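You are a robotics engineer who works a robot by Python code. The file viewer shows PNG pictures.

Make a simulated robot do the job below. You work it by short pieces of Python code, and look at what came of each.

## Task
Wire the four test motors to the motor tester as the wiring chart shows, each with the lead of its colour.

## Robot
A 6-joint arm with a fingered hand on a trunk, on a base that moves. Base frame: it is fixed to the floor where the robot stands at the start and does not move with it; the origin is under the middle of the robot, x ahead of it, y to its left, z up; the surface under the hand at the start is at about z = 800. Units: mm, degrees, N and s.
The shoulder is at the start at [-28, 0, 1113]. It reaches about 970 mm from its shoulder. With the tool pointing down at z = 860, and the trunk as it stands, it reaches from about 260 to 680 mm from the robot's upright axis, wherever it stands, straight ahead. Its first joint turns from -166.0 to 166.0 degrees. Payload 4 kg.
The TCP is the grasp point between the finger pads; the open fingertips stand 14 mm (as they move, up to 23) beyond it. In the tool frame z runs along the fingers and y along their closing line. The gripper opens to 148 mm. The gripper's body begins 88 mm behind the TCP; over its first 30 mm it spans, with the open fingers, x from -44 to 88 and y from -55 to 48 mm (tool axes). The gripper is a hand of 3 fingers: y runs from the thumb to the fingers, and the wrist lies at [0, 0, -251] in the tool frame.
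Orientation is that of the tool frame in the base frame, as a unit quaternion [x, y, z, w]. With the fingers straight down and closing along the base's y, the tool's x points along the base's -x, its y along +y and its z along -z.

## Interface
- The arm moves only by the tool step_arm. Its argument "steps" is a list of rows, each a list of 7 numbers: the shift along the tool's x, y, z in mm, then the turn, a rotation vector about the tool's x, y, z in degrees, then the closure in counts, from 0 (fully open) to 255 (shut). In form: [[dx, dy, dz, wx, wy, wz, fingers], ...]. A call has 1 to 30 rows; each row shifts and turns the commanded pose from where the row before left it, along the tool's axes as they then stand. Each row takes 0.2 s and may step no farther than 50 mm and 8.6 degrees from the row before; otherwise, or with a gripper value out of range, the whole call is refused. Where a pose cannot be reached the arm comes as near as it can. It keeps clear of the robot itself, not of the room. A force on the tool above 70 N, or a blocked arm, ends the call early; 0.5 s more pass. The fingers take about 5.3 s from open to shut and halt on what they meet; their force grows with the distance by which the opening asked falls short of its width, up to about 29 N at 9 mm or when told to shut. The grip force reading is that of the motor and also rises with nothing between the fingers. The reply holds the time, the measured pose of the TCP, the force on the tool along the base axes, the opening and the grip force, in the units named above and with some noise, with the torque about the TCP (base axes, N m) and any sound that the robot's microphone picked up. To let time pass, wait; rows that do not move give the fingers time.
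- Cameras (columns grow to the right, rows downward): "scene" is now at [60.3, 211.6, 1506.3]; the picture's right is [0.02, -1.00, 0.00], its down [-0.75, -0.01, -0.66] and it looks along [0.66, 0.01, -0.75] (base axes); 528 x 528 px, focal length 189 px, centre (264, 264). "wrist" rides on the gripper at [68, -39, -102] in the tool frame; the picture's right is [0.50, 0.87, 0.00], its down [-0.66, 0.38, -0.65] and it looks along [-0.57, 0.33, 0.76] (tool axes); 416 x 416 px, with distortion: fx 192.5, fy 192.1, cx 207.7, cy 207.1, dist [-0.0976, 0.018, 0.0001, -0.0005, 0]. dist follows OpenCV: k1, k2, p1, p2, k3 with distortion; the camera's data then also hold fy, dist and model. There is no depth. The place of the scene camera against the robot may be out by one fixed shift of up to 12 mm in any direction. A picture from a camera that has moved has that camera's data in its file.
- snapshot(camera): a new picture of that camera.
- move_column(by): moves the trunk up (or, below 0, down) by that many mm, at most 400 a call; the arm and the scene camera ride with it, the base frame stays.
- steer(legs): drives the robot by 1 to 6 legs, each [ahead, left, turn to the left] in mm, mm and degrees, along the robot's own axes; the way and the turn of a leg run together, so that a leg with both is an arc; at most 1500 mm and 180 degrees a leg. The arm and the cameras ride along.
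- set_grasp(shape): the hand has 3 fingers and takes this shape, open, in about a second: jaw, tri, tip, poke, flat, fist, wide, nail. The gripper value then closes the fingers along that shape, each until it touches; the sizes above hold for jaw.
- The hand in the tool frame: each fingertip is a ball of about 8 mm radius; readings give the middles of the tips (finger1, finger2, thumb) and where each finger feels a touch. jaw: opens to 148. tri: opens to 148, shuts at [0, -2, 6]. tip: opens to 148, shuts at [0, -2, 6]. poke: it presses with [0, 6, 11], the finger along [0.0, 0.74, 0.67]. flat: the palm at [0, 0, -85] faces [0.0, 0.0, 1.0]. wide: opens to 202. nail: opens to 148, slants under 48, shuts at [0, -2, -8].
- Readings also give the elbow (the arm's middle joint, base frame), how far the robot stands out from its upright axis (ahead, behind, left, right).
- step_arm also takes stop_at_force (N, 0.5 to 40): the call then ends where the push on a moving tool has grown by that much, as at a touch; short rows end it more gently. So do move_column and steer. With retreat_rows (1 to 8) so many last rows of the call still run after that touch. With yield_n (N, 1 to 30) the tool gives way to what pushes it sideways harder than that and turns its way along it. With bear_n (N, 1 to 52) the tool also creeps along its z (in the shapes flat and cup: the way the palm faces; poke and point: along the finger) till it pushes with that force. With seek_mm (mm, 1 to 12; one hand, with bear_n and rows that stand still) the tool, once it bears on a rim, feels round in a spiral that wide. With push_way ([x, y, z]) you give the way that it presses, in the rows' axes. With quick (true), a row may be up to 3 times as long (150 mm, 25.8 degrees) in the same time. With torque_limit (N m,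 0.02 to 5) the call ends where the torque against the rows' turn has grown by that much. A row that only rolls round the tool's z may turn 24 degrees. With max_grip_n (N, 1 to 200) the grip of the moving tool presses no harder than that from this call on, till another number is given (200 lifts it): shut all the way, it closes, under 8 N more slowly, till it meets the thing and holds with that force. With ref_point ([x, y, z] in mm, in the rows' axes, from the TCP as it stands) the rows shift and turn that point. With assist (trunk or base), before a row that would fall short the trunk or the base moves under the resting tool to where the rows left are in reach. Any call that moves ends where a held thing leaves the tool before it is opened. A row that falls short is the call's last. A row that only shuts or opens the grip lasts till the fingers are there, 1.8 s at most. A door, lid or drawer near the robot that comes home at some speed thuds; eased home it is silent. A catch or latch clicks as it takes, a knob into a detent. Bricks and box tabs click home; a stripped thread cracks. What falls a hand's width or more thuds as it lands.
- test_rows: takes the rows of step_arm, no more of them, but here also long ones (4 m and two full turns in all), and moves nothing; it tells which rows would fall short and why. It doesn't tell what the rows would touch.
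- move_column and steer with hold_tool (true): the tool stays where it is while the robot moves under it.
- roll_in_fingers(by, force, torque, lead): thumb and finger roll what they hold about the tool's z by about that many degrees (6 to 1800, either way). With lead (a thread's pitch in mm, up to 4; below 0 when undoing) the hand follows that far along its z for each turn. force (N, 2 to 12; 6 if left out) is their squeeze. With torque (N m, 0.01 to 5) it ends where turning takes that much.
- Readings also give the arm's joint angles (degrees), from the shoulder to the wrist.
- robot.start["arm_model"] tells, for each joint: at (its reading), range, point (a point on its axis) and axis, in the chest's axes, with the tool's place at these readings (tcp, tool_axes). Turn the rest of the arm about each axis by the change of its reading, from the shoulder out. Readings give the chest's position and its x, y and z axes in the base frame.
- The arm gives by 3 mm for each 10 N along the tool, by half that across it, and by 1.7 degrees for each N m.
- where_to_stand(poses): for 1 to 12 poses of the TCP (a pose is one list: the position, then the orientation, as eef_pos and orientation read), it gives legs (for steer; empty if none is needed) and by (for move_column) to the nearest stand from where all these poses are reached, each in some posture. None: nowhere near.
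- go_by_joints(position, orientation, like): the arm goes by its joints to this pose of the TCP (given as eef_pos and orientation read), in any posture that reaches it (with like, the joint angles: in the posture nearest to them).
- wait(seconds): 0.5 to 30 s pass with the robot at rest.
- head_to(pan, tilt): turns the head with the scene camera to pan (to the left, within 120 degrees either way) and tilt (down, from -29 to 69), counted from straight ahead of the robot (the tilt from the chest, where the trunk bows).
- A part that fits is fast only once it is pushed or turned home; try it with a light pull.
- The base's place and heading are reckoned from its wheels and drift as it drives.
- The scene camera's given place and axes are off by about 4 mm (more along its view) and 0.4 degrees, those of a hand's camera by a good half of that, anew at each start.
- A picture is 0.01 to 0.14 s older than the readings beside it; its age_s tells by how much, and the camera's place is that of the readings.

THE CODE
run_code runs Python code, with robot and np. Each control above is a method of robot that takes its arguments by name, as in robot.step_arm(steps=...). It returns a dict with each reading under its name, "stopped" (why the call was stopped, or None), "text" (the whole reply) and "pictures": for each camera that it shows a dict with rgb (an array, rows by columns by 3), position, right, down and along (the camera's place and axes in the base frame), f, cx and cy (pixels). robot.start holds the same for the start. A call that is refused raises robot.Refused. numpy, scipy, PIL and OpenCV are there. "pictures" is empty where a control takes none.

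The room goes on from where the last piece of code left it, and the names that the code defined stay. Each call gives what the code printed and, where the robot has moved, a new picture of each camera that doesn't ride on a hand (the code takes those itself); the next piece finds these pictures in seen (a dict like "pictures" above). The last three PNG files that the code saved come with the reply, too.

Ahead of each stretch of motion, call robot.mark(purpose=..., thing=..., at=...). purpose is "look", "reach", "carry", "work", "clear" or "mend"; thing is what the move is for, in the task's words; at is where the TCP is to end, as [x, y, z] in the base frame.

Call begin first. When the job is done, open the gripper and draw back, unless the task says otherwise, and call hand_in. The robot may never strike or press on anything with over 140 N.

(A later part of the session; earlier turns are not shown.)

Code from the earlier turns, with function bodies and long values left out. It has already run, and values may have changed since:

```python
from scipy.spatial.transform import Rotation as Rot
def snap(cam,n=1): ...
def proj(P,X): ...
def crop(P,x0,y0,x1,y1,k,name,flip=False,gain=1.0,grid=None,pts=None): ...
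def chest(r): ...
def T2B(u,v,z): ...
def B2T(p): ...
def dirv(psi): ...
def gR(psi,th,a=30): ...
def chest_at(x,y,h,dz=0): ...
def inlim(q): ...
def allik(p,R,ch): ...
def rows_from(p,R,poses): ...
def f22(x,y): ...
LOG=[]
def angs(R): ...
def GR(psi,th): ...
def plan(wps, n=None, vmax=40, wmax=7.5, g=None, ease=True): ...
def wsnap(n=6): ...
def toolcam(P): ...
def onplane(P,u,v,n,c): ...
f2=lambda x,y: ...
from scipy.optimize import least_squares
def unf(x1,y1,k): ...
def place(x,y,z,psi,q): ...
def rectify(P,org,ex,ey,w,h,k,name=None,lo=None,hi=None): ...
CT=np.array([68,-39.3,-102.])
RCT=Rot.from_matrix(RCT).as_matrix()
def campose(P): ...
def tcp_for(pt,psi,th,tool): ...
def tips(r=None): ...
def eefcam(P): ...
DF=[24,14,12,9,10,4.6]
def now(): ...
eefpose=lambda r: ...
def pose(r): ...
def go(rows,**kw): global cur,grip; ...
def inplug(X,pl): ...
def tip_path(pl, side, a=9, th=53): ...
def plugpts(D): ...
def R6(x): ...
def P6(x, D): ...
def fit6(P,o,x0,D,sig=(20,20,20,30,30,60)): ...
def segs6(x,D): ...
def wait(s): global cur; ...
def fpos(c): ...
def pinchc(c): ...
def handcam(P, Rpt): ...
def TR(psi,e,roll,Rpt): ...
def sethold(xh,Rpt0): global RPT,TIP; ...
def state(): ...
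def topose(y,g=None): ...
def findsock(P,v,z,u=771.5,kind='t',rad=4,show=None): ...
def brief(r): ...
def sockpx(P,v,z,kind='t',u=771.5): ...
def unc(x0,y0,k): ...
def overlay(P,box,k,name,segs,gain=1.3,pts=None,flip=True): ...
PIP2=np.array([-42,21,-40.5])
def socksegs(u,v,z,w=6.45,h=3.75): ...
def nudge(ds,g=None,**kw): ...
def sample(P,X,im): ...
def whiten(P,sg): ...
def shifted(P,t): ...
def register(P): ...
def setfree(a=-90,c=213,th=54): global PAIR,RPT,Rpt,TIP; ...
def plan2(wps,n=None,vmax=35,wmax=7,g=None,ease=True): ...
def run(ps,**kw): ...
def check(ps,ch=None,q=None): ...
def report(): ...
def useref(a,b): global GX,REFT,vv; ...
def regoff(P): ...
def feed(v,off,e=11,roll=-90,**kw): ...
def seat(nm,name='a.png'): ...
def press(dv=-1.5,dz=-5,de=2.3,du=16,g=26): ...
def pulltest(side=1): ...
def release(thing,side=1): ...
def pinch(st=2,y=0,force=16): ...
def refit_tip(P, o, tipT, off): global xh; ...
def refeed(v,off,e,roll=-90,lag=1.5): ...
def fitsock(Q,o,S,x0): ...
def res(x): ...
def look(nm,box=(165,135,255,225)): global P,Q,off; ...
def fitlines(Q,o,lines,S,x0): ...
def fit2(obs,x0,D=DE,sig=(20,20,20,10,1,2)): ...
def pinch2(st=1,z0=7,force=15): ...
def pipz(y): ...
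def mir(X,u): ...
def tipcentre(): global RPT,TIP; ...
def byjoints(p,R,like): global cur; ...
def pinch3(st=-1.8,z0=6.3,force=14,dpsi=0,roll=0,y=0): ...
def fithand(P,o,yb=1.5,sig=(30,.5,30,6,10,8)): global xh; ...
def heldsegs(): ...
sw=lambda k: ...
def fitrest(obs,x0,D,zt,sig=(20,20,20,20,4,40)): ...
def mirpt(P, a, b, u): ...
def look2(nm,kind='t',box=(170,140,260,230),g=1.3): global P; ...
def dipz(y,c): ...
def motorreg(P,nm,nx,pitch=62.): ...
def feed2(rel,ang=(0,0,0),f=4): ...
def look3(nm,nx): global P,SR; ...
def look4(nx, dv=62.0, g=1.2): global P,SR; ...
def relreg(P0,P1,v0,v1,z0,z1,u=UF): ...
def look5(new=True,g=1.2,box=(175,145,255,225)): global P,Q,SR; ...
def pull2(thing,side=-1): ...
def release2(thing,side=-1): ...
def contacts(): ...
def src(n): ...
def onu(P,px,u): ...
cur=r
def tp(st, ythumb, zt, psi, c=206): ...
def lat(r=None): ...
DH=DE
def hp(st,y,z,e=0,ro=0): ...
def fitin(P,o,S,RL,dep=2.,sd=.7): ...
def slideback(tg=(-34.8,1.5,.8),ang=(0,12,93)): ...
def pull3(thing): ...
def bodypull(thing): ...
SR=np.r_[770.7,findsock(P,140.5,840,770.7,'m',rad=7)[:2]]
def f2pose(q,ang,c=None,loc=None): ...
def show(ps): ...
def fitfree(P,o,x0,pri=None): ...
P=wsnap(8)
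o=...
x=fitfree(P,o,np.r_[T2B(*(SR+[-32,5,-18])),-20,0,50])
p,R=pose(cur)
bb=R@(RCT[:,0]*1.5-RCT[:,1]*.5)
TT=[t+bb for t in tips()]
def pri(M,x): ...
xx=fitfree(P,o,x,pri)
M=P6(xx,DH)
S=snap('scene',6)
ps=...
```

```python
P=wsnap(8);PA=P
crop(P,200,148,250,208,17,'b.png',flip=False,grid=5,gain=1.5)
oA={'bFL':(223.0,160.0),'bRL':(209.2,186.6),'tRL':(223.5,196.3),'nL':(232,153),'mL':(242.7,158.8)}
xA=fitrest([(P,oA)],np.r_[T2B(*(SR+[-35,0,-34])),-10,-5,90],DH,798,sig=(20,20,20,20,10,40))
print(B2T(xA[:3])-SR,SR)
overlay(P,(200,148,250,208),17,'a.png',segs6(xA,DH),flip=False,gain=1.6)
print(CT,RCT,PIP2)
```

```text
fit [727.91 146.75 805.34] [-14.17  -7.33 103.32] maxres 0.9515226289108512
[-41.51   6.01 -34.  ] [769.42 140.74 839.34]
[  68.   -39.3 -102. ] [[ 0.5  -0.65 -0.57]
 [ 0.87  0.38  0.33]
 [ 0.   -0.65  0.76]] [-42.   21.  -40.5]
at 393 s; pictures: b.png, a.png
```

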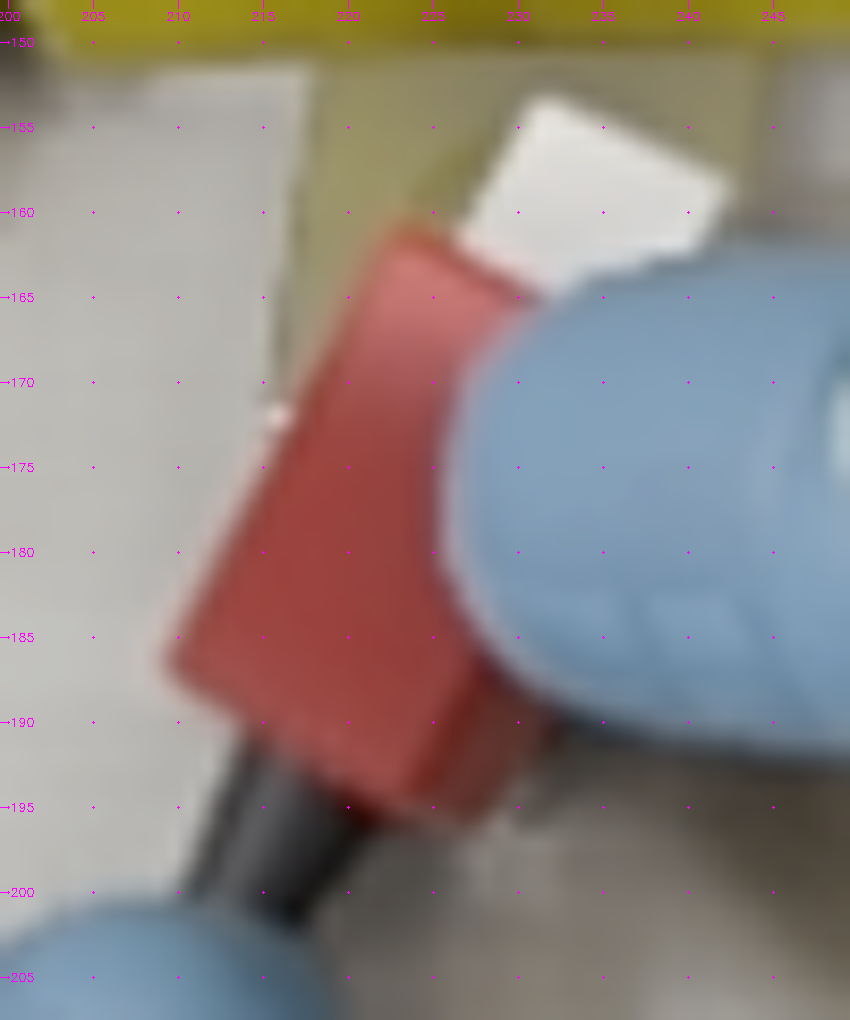

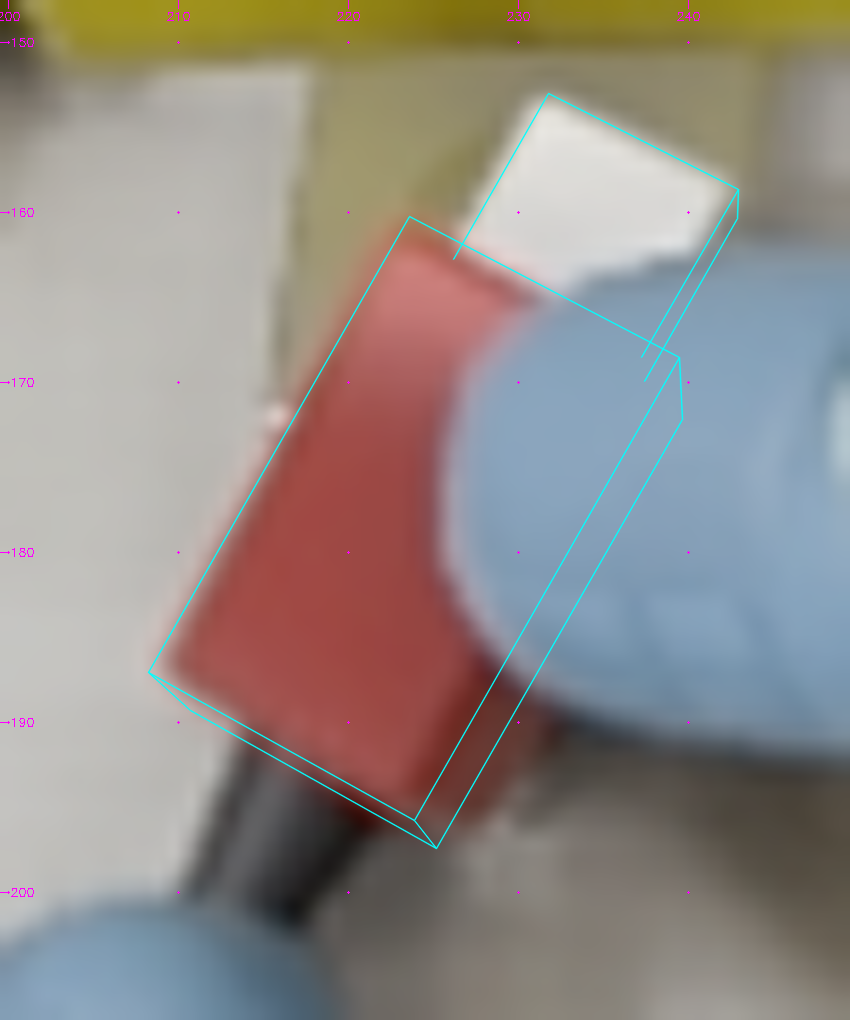

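```python
oA={'bFL':(223.0,160.0),'bRL':(209.0,186.6),'tRL':(222.6,195.3),'tRR':(227.2,197.2),'nL':(231.3,152.8),'mL':(242.7,158.5)}
xA=fitrest([(P,oA)],np.r_[T2B(*(SR+[-35,0,-34])),-10,-5,90],DH,798,sig=(20,20,20,20,10,40))
print(B2T(xA[:3])-SR)
overlay(P,(200,148,250,208),17,'a.png',segs6(xA,DH),flip=False,gain=1.6)
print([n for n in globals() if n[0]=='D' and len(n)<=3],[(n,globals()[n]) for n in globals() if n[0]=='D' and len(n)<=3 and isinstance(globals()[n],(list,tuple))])
# history of grips
for i,r in enumerate(LOG):
    if 'fingertips' in r and i>len(LOG)-75:
        p,R=pose(r);e=Rot.from_matrix(R@gR(0,54,30).T).as_euler('ZYX',degrees=True);m=B2T(p+R@np.array(r['fingertips'])[[1,2]].mean(0))
        print(i,r['time_s'],m.round(1),e.round(0),B2T(r['force']).round(0),end=' ');lat(r)
```

```text
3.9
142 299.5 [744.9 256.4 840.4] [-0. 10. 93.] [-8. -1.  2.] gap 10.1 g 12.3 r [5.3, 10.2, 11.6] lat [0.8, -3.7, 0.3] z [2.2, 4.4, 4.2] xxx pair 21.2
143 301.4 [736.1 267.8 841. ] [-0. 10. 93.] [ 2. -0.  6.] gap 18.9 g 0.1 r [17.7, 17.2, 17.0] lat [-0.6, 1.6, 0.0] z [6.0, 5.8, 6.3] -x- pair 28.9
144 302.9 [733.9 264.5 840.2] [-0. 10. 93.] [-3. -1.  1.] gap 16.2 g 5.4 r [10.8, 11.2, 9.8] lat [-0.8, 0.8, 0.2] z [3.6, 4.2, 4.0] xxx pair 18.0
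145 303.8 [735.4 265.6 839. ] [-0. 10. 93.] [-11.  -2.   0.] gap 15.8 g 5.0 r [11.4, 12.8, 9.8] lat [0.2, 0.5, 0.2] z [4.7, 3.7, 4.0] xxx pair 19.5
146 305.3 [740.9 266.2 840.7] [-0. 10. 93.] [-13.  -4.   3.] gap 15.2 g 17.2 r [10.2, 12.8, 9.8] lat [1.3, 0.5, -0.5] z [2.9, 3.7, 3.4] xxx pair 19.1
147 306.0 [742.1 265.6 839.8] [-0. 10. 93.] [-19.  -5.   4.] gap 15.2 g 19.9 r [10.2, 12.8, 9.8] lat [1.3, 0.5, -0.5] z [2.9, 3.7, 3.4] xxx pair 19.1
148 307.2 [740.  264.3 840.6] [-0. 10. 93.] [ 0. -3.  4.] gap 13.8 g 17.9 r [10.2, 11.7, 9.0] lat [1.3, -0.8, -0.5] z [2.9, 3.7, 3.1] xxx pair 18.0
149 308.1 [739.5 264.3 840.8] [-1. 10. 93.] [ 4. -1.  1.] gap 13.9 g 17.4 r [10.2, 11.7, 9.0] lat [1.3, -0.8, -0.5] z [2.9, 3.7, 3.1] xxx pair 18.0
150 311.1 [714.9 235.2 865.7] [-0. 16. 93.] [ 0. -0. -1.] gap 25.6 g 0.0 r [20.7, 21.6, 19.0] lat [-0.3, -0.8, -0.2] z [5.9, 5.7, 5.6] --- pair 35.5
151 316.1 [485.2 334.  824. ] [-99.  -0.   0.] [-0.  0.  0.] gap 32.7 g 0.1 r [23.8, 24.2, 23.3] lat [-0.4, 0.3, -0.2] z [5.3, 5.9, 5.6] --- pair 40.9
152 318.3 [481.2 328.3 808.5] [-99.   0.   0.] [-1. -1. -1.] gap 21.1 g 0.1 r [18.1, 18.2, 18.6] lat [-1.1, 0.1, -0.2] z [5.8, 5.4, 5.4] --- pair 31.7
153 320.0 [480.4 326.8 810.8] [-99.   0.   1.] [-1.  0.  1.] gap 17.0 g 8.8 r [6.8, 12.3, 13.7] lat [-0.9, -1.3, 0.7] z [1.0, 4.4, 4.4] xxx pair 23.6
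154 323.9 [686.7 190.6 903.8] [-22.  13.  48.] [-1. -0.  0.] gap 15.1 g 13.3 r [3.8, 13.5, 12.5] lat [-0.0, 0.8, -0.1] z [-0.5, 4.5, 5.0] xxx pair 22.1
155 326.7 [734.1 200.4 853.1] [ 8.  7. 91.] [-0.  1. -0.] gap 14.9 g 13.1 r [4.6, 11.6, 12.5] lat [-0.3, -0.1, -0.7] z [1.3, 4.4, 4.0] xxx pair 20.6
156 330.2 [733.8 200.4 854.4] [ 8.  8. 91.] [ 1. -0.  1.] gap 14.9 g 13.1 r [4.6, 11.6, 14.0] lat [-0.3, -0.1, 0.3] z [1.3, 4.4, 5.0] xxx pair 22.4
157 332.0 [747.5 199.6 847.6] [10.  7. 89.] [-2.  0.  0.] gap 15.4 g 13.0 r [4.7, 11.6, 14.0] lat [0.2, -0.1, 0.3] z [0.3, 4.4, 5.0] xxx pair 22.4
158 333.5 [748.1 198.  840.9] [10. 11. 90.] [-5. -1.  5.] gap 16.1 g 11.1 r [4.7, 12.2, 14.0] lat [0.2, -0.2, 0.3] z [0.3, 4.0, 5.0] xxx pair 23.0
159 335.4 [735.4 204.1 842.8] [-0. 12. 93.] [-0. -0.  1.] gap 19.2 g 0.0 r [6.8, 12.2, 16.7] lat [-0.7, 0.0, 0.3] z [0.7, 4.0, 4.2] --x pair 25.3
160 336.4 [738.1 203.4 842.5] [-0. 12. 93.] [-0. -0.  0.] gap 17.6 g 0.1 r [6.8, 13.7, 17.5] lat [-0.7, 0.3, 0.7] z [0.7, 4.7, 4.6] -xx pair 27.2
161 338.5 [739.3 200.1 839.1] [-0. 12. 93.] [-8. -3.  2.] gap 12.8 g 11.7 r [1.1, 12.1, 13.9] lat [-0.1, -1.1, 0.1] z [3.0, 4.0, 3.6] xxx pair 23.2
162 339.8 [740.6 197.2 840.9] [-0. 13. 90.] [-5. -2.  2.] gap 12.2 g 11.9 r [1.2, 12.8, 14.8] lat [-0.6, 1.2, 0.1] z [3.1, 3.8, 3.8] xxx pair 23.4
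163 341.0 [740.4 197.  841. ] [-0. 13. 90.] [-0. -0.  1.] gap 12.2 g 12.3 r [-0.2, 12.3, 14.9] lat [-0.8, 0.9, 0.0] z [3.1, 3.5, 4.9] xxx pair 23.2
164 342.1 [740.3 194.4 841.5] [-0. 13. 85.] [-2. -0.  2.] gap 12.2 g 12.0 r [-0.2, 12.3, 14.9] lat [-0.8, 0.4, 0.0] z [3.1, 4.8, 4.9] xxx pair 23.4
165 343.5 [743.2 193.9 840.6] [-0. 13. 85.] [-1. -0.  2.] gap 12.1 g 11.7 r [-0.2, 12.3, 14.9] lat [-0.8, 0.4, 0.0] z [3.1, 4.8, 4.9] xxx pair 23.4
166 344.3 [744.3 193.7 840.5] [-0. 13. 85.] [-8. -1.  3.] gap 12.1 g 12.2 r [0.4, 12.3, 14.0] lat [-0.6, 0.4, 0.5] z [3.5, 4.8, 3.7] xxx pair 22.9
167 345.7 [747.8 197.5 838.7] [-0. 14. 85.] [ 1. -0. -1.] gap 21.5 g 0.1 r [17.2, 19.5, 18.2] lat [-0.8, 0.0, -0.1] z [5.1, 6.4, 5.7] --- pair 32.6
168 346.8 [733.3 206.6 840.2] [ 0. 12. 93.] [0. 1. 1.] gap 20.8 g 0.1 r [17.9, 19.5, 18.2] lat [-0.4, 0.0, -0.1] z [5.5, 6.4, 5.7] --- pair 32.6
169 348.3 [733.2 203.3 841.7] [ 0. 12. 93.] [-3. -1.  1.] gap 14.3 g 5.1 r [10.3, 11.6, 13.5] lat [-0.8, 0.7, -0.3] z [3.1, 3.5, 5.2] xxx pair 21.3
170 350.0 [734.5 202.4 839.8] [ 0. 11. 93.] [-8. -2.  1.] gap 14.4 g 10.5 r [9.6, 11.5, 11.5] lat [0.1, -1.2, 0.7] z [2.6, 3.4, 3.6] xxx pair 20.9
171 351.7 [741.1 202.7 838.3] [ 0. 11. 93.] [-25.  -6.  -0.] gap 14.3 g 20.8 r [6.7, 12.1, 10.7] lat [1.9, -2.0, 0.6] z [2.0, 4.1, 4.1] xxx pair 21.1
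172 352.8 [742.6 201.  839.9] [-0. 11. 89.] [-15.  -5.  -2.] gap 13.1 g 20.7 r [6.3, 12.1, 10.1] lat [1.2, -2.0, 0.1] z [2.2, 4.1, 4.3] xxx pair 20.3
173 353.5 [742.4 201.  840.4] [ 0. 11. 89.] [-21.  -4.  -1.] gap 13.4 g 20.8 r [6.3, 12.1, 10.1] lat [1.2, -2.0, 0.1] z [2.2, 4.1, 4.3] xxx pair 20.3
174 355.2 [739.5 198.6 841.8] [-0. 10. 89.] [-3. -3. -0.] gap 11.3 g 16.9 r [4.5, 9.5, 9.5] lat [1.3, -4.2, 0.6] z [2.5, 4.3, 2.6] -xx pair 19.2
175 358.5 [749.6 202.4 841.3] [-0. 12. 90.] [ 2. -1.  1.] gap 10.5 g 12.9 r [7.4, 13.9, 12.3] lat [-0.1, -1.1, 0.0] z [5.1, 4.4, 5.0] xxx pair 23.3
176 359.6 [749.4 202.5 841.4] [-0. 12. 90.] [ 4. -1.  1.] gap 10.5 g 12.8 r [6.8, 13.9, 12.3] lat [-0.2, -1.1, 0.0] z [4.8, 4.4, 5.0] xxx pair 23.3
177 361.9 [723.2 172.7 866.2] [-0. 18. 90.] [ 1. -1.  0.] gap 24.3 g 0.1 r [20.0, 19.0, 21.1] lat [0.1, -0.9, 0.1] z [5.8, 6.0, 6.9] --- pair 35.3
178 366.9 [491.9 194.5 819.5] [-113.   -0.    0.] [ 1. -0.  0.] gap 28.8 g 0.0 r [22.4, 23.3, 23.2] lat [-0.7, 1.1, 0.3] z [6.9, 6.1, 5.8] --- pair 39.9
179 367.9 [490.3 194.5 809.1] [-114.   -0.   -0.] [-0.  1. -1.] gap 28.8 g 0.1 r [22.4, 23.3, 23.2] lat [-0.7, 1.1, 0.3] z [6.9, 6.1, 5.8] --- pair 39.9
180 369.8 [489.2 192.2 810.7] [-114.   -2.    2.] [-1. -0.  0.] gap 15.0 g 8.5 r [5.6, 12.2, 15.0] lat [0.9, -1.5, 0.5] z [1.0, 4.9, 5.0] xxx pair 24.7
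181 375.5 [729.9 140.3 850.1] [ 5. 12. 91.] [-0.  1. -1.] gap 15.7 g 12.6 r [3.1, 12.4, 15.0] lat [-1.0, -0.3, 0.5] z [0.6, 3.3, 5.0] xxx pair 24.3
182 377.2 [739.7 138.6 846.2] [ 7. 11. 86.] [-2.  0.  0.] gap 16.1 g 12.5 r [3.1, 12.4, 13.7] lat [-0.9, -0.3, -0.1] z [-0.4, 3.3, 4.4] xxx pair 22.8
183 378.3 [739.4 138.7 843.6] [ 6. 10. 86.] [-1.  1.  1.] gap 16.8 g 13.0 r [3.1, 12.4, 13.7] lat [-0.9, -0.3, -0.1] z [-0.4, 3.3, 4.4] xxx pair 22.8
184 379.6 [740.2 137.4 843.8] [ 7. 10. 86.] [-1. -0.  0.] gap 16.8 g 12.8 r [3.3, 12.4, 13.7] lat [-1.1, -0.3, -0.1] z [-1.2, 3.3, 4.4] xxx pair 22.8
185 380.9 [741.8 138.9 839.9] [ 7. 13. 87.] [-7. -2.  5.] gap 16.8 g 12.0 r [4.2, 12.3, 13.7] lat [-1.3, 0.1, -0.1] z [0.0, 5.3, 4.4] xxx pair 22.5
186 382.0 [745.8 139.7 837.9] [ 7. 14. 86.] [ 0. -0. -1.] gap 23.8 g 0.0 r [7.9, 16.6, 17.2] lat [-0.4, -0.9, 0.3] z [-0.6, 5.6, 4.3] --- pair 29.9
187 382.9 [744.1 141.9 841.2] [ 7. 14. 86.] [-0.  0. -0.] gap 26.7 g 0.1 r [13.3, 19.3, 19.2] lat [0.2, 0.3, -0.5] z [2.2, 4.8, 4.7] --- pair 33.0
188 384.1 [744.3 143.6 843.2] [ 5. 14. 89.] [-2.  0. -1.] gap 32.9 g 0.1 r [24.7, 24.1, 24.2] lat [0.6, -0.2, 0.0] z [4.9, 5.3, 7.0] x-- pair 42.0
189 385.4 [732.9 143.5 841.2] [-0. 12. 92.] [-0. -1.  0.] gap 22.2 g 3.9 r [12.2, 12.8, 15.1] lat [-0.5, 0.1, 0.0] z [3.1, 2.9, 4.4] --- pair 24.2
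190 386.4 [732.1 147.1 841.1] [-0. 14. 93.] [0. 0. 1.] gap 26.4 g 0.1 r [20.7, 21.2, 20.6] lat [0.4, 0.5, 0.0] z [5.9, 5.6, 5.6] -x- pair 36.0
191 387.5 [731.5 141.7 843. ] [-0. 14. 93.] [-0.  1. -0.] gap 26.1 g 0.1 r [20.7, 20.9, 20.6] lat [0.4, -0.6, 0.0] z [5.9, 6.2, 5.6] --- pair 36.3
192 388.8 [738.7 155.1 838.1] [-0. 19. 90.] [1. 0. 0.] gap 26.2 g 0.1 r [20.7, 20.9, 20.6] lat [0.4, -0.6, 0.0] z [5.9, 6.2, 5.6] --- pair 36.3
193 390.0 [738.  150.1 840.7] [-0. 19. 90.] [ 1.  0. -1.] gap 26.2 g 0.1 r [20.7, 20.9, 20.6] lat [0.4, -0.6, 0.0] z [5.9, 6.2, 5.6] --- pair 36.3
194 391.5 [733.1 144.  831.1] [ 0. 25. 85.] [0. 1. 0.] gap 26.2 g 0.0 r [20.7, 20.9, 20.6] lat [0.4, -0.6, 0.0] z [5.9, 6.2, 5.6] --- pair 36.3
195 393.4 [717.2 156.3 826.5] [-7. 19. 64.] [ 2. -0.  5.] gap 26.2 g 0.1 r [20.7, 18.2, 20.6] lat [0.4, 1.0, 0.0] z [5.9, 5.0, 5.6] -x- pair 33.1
at 393 s; pictures: a.png
```

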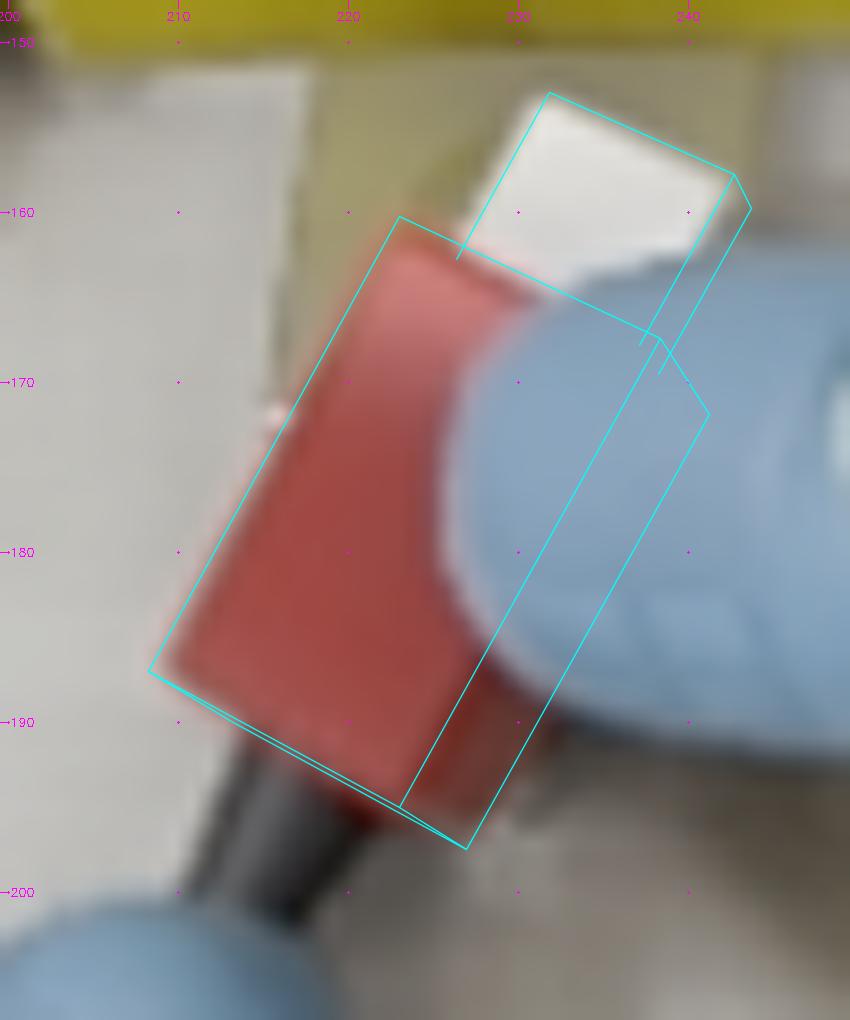

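```python
print(B2T(xA[:3])-SR,xA[3:])
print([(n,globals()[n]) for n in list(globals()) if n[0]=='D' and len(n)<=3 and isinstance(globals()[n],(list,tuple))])
for i,r in enumerate(LOG):
    if 'fingertips' in r and 62<=i<=122:
        p,R=pose(r);e=Rot.from_matrix(R@gR(0,54,30).T).as_euler('ZYX',degrees=True);e2=Rot.from_matrix(R@gR(0,54,-90).T).as_euler('ZYX',degrees=True);m=B2T(p+R@np.array(r['fingertips'])[[1,2]].mean(0))
        T=np.array(r['fingertips']);d=[np.array([.866,.5]),np.array([-.866,.5]),np.array([0,-1])]
        print(i,m.round().astype(int),('A',e.round().astype(int).tolist()) if abs(e[1])<25 and -20<e[2]<100 else ('B',e2.round().astype(int).tolist()),B2T(r['force']).round().astype(int),r['finger_force'],[round(float(T[k,:2]@d[k])) for k in range(3)],''.join('x' if q else '-' for q in (r.get('touch') or [None]*3)),r.get('heard',''))
```

```text
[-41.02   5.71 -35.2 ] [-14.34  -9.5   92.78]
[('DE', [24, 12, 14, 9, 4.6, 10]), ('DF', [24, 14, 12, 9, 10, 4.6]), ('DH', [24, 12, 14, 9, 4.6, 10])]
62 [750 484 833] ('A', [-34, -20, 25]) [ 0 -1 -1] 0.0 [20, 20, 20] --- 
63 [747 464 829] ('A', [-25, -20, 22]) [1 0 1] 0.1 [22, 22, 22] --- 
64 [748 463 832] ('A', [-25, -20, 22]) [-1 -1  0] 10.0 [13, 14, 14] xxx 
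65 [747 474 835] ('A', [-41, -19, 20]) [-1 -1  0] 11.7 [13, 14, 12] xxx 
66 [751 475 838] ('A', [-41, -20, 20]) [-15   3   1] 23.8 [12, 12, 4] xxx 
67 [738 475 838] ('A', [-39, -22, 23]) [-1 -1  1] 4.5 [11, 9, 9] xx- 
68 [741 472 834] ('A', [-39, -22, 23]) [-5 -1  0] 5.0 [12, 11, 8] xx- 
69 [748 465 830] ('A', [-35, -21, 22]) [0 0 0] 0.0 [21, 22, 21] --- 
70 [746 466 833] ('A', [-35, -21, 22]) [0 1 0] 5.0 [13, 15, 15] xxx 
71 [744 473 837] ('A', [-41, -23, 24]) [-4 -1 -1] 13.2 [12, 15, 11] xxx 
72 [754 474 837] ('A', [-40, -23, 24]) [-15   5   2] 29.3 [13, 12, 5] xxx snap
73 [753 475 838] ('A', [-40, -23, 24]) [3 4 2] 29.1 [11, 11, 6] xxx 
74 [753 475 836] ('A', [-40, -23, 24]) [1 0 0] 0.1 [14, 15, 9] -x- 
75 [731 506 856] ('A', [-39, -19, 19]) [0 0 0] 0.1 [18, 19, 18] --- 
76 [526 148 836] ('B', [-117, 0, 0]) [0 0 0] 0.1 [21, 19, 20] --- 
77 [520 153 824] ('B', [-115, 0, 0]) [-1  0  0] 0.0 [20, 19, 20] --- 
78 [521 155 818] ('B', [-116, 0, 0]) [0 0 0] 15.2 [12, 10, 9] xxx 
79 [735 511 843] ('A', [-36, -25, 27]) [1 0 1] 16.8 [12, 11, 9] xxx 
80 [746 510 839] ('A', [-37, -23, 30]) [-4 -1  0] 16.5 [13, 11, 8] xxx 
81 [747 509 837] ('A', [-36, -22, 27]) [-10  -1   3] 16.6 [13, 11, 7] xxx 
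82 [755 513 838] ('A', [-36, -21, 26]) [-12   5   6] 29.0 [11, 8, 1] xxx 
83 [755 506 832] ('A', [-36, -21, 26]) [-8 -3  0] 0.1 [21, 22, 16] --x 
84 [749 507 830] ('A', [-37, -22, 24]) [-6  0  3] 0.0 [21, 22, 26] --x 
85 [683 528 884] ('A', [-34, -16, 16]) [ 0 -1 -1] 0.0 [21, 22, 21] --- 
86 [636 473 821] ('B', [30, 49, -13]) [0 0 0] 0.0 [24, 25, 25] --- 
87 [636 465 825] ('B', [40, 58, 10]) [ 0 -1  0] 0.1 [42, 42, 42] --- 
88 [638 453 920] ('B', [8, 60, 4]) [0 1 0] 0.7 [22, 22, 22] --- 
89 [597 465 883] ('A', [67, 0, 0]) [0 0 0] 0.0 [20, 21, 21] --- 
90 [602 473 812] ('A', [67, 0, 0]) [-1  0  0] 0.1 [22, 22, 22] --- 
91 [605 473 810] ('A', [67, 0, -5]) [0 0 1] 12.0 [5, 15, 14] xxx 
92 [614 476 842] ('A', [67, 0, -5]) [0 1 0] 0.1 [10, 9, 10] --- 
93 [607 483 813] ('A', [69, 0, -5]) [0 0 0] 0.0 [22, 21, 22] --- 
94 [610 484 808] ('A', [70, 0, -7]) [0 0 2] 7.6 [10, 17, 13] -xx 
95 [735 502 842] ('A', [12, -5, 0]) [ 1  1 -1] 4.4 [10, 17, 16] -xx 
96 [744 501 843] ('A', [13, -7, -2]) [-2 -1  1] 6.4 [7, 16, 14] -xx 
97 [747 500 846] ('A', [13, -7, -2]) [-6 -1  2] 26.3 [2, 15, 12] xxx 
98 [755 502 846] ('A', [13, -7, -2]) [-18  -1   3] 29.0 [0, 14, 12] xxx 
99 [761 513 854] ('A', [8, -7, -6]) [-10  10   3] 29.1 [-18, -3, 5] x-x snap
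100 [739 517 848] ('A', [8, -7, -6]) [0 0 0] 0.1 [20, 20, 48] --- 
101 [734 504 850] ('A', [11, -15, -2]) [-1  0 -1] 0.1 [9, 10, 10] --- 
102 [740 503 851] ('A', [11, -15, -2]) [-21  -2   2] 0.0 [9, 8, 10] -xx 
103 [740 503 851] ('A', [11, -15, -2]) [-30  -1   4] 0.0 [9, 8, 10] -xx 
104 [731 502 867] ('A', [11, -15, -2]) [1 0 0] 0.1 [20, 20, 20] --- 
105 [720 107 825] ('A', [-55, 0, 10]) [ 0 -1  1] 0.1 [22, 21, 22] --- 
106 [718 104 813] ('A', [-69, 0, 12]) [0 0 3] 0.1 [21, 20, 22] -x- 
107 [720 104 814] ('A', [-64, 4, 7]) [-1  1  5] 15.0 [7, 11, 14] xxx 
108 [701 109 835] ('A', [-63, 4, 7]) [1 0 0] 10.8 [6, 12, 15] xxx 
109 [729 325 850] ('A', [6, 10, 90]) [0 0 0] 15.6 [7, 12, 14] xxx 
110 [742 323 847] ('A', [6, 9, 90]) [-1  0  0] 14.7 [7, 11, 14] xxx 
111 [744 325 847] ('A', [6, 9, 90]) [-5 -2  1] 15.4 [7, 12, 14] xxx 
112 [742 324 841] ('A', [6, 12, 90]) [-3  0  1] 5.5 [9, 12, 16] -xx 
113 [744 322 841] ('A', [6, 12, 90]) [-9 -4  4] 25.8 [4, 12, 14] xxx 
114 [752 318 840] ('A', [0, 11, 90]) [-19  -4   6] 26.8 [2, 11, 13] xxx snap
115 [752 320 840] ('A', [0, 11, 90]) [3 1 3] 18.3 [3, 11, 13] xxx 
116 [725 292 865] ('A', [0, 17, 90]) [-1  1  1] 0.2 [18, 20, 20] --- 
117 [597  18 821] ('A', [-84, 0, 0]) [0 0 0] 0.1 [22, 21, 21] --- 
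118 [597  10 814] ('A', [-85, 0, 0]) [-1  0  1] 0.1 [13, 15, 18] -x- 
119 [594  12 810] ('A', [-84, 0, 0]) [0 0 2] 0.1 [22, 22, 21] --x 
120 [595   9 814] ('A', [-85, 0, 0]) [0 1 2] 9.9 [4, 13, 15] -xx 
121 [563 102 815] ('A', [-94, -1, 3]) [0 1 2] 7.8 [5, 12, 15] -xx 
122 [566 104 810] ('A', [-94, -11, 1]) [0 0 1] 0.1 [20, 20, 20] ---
at 393 s; pictures: none, as the robot has not moved
```

```python
setfree(30,222)
DH=DF;RL=0
xp=np.r_[xA[:5],xA[5]-90];gp=B2T(xp[:3]+R6(xp)@[5,0,0]);print(gp,state())
robot.mark(purpose='mend',thing='red plug (pick it up again)',at=T2B(gp[0],gp[1],806).tolist())
s=state()
ps=plan2([np.r_[s[0]+4,s[1]-2,s[2]+4,-9,13,45],np.r_[gp[0]-2,gp[1]+1,822,-14,-7,1]],g=208)
check(ps);show(ps)
r=run(ps);lat()
P=wsnap(8);PB=P
overlay(P,(165,150,255,240),11,'a.png',segs6(xp,DH),flip=False,gain=1.4)
```

```text
[732.82 144.27 804.96] [717.62 154.82 825.39  -6.98  19.15  63.83]
n 12 qmin [-10.  40. 130. -21. -69.  63.] qmax [ 16.  46. 138.  47. -58. 136.] dq 8.0 step 2.9 6.70
208 [[-38.4, -14.8, -7.9], [-59.5, 7.5, -29.4], [-43.4, 21.1, 1.7]] pip -24.8 state [-51.3  13.9 -13.2]
208 [[-36.9, -14.5, -4.3], [-58.4, 5.7, -27.4], [-42.5, 21.9, 2.4]] pip -22.3 state [-50.3  13.4 -11.9]
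208 [[-35.0, -13.9, 0.3], [-56.9, 3.1, -24.9], [-41.3, 22.9, 2.7]] pip -19.1 state [-48.9  12.7 -10.4]
208 [[-33.2, -13.1, 3.7], [-55.4, 0.6, -23.3], [-40.1, 23.7, 1.9]] pip -16.7 state [-47.6  11.9 -10. ]
208 [[-31.7, -12.0, 6.4], [-53.9, -1.8, -21.9], [-38.8, 24.2, 0.4]] pip -14.8 state [-46.2  11.1 -10. ]
208 [[-30.3, -10.8, 8.7], [-52.6, -4.1, -20.6], [-37.6, 24.5, -1.5]] pip -12.9 state [-44.9  10.2 -10.3]
208 [[-29.0, -9.4, 10.5], [-51.3, -6.2, -19.5], [-36.3, 24.4, -3.8]] pip -11.3 state [-43.6   9.2 -10.9]
208 [[-27.8, -7.9, 11.7], [-50.1, -8.1, -18.5], [-35.0, 24.1, -6.5]] pip -10.1 state [-42.3   8.1 -11.8]
208 [[-26.8, -6.4, 12.1], [-49.0, -9.8, -17.9], [-33.5, 23.4, -9.7]] pip -9.5 state [-41.1   7.  -13.1]
208 [[-25.9, -4.8, 11.8], [-48.0, -11.3, -17.8], [-32.1, 22.3, -13.4]] pip -9.5 state [-39.9   5.8 -14.9]
208 [[-25.3, -3.6, 11.0], [-47.4, -12.2, -18.0], [-31.0, 21.4, -16.2]] pip -10.1 state [-39.    5.  -16.5]
208 [[-25.0, -3.1, 10.5], [-47.1, -12.6, -18.2], [-30.4, 20.9, -17.8]] pip -10.5 state [-38.6   4.5 -17.3]
t 396.2 state [731.53 144.69 821.61 -14.32  -6.84   1.13] F [ 0.15 -0.24 -0.7 ] M [-0.03  0.03 -0.02] gap 26.2 0.0 stop None []
gap 26.2 g 0.0 r [20.7, 22.2, 20.6] lat [0.4, -0.2, 0.0] z [5.9, 6.0, 5.6] --- pair 37.2
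at 396 s; pictures: scene, a.png
```

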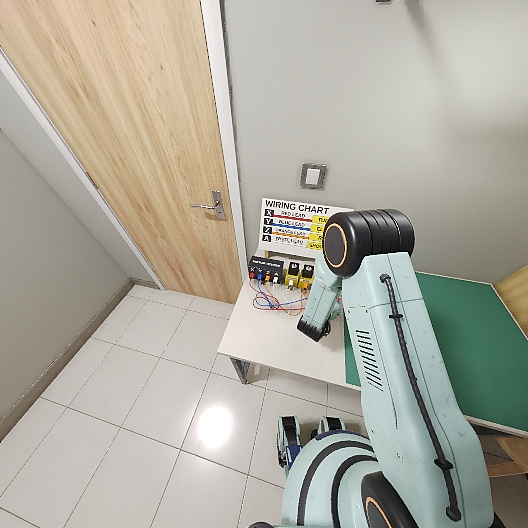

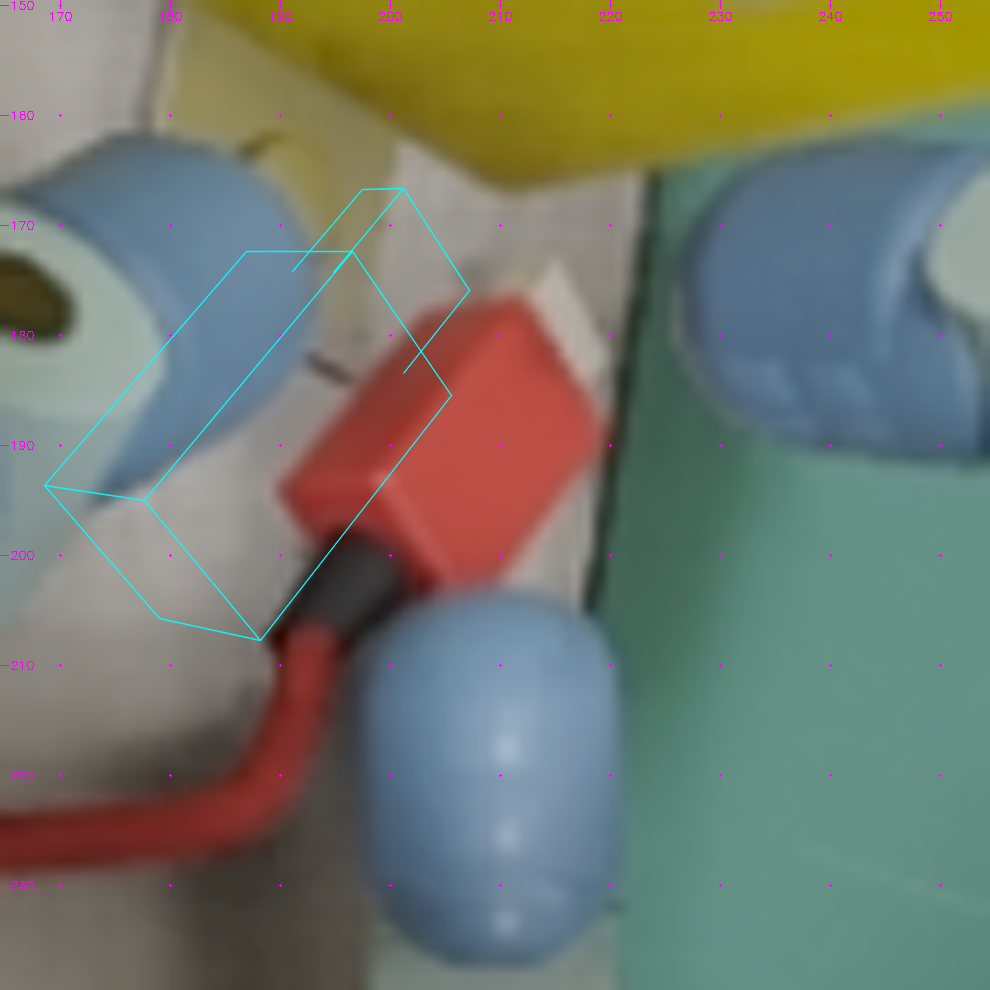

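```python
crop(P,60,110,300,330,4,'b.png',flip=False,grid=20,gain=1.4)
crop(P,180,168,228,232,16,'c.png',flip=False,grid=5,gain=1.8)
S=snap('scene',6);crop(S,235,250,375,370,7,'a.png',flip=False,grid=10,gain=1.0)
M=P6(xp,DH);print({k:proj(P,v)[0].round(1).tolist() for k,v in M.items()})
```

```text
{'tRL': [177.6, 195.0], 'tRR': [188.2, 207.7], 'tFL': [196.6, 172.3], 'tFR': [205.5, 185.4], 'bRL': [168.5, 193.7], 'bRR': [179.0, 205.7], 'bFL': [186.9, 172.3], 'bFR': [195.9, 184.7], 'mL': [201.2, 166.7], 'mR': [207.2, 175.9], 'nL': [197.5, 166.8], 'nR': [203.5, 175.8], 'kL': [194.8, 174.3], 'kR': [201.2, 183.4], 'jL': [191.1, 174.2], 'jR': [197.5, 183.2], 'rel': [170.2, 210.6]}
at 396 s; pictures: b.png, c.png, a.png
```

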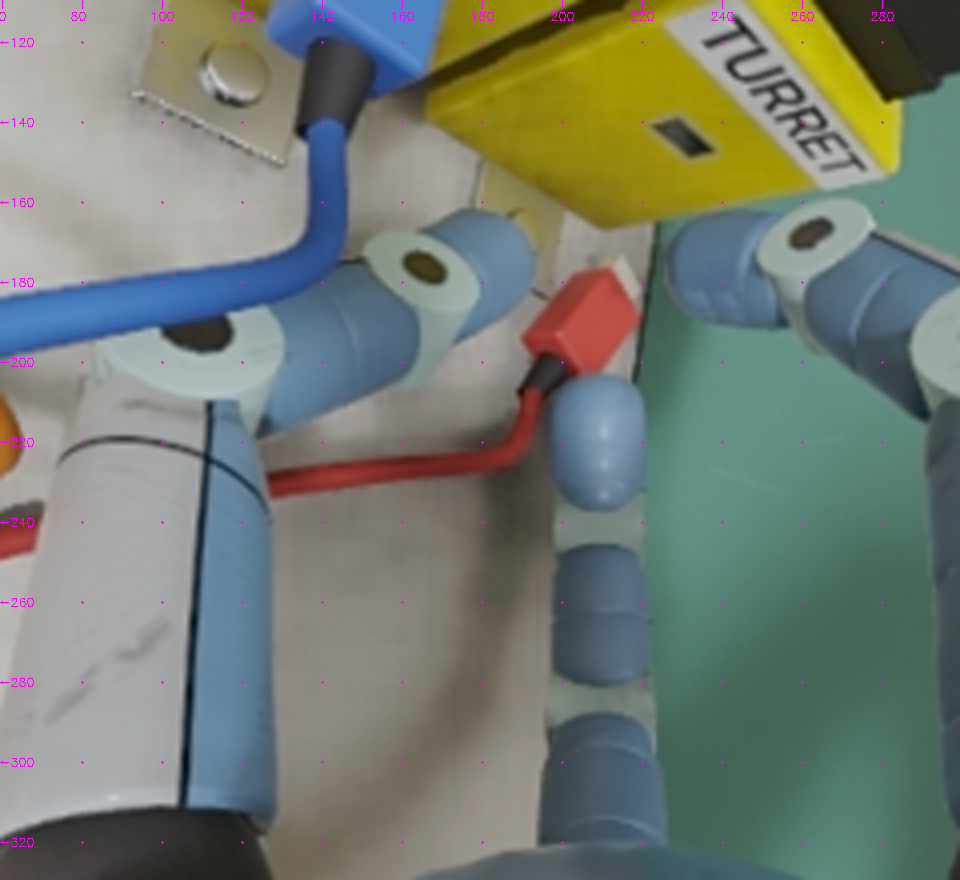

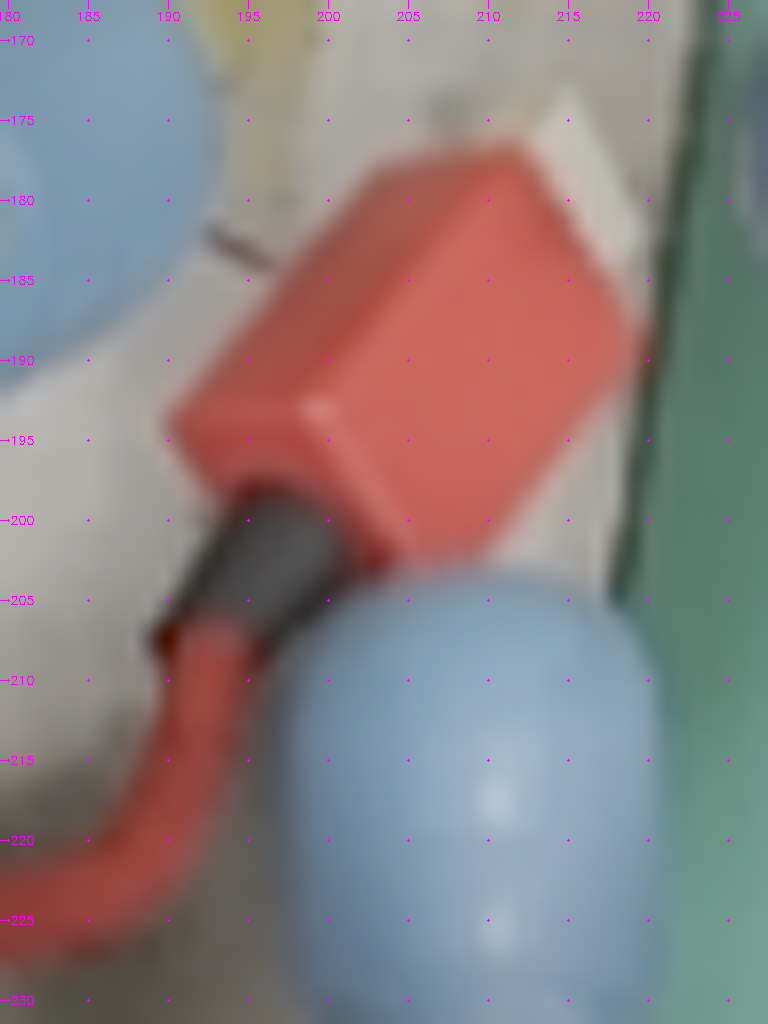

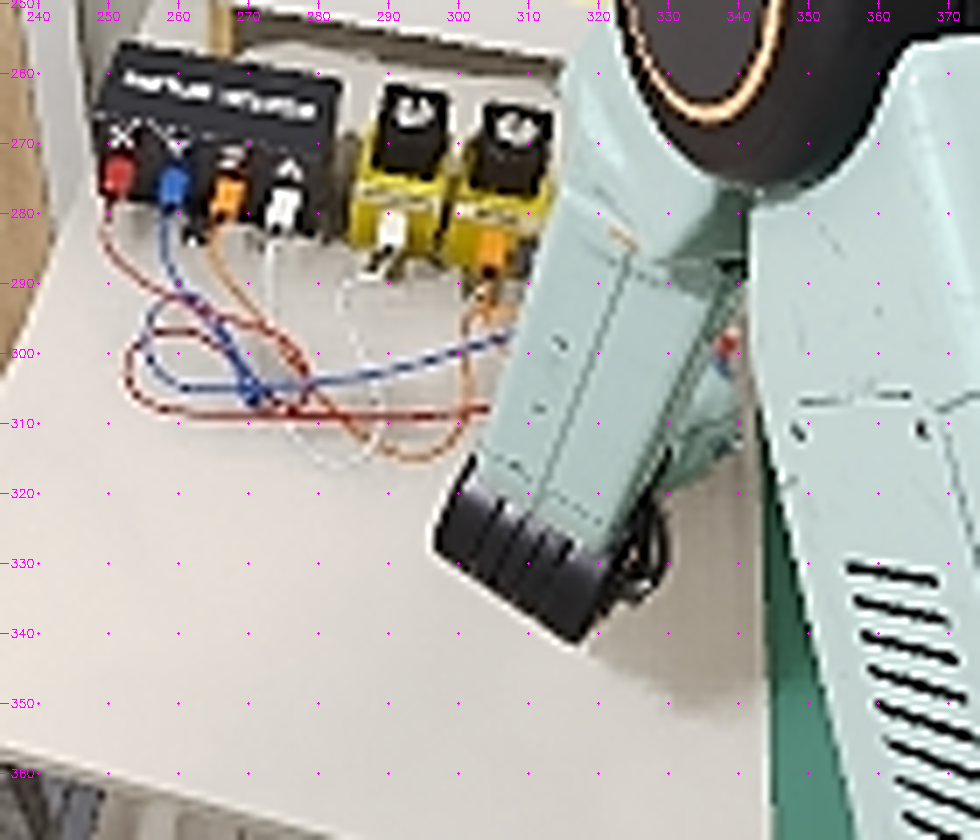

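```python
o={'tRL':(199.0,193.0),'bRL':(188.9,193.7),'tFL':(212.0,175.7),'bFL':(202.8,177.3),'tFR':(220.6,189.0),'mL':(215.2,172.8),'mR':(220.6,181.5),'rel':(192.2,208.5)}
def fitfree2(P,o,x0,pri=None):
    def res(x):
        M=P6(x,DH)
        e=np.concatenate([proj(P,M[k])[0]-v for k,v in o.items()])/.5
        return np.r_[e,pri(M,x)] if pri else e
    s=least_squares(res,x0);x=s.x;M=P6(x,DH)
    print('rear',B2T(x[:3]),x[3:],'maxres',np.abs(s.fun[:2*len(o)]).max()*.5,'sd',np.sqrt(np.diag(np.linalg.inv(s.jac.T@s.jac))))
    print('lowest',min(v[2] for v in M.values()).round(1),'tip',B2T(x[:3]+R6(x)@[33,0,0]))
    p,R=pose(cur);b=R@(RCT[:,0]*1.5-RCT[:,1]*.5);Rp=R6(x)
    print('tips in plug',[(Rp.T@(t+b-x[:3])).round(1).tolist() for t in tips()])
    return x
x=fitfree2(P,o,xp)
x=fitfree2(P,o,xp,lambda M,x:[(min(v[2] for v in M.values())-798)/.3])
overlay(P,(180,168,228,232),16,'a.png',segs6(x,DH),flip=False,gain=1.4)
p,R=pose(cur);print('thumb pip',B2T(p+R@[0,-47,-40.5]),'cam',B2T(P['position']),[B2T(t).round(1) for t in tips()])
```

```text
rear [734.2  127.54 805.71] [-21.69   1.05  -1.56] maxres 0.9272259430944132 sd [1.25 1.89 2.2  0.8  1.25 1.59]
lowest 799.1 tip [761.66 109.24 805.11]
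tips in plug [[3.0, 12.3, 43.1], [-9.3, -7.2, 14.4], [-14.2, 29.6, 16.7]]
rear [734.68 126.32 804.44] [-21.41   0.52  -1.65] maxres 0.8488230813973701 sd [0.3  0.47 0.57 0.67 0.9  1.61]
lowest 798.0 tip [762.23 108.15 804.15]
tips in plug [[2.4, 12.9, 44.4], [-10.2, -6.4, 15.7], [-15.0, 30.4, 18.2]]
thumb pip [706.69 202.04 832.12] cam [697.25 235.27 917.4 ] [array([744.1, 137.5, 847.3]), array([722.3, 127.7, 819.3]), array([738.6, 161.1, 820.7])]
at 396 s; pictures: a.png
```

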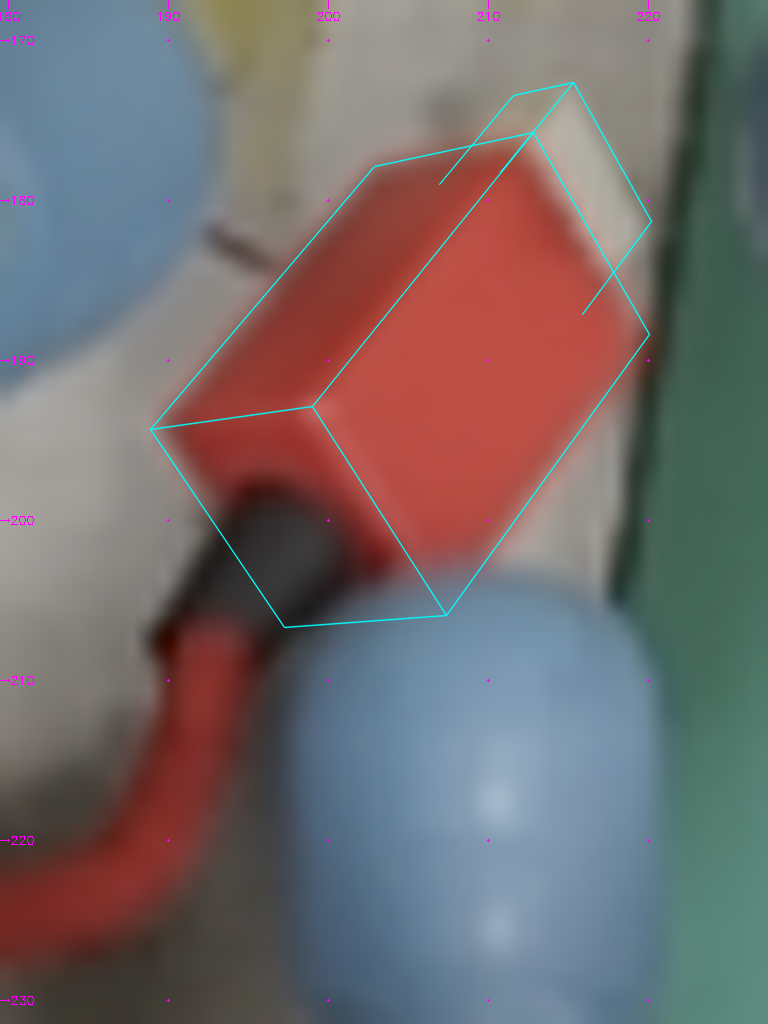

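```python
xp=x.copy();oB=o
def bvec(): return pose(cur)[1]@(RCT[:,0]*1.5-RCT[:,1]*.5)
gp=B2T(xp[:3]+R6(xp)@[5,0,0]-bvec());print(gp,B2T(bvec()),state())
robot.mark(purpose='mend',thing='red plug (pick it up again)',at=T2B(gp[0],gp[1],806).tolist())
ps=plan2([np.r_[gp[0]-1.2,gp[1]+3,820.5,-20.5,-1,0],np.r_[gp[0],gp[1],810.5,-21.4,0,0]],g=208,vmax=9)
check(ps);show(ps)
r=run(ps);lat()
P=wsnap(8);PC=P
overlay(P,(170,150,240,225),13,'a.png',segs6(xp,DH),flip=False,gain=1.4)
```

```text
[738.15 124.41 803.27] [ 0.71 -0.85  1.13] [731.53 144.69 821.61 -14.32  -6.84   1.13]
n 6 qmin [-10.  43. 125.  48. -63.  56.] qmax [ -8.  46. 129.  56. -53.  62.] dq 4.0 step 7.3 3.38
208 [[-23.3, -6.5, 9.8], [-46.0, -15.4, -18.6], [-28.7, 17.8, -18.2]] pip -10.1 state [-37.2   1.6 -17.7]
208 [[-21.4, -11.9, 9.3], [-45.1, -19.9, -18.6], [-26.7, 12.8, -18.4]] pip -8.6 state [-35.7  -3.2 -17.8]
208 [[-18.6, -19.6, 8.2], [-43.8, -26.2, -18.8], [-24.0, 5.7, -19.0]] pip -6.7 state [-33.6  -9.9 -18.3]
208 [[-16.4, -25.6, 4.3], [-42.4, -31.0, -22.1], [-21.7, 0.2, -22.3]] pip -8.5 state [-31.8 -15.1 -21.6]
208 [[-15.9, -26.8, -0.6], [-42.1, -32.0, -26.9], [-21.2, -0.9, -27.1]] pip -13.0 state [-31.4 -16.1 -26.4]
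208 [[-15.8, -27.1, -3.1], [-42.0, -32.2, -29.4], [-21.1, -1.1, -29.6]] pip -15.4 state [-31.3 -16.3 -28.8]
t 397.7 state [738.14 125.89 811.95 -21.22  -0.05  -0.18] F [1.45 1.53 4.6 ] M [ 0.05 -0.09 -0.02] gap 26.1 0.0 stop None []
gap 26.1 g 0.0 r [20.7, 22.2, 20.3] lat [0.4, -0.2, 0.4] z [5.9, 6.0, 5.4] --x pair 37.1
at 398 s; pictures: scene, a.png
```

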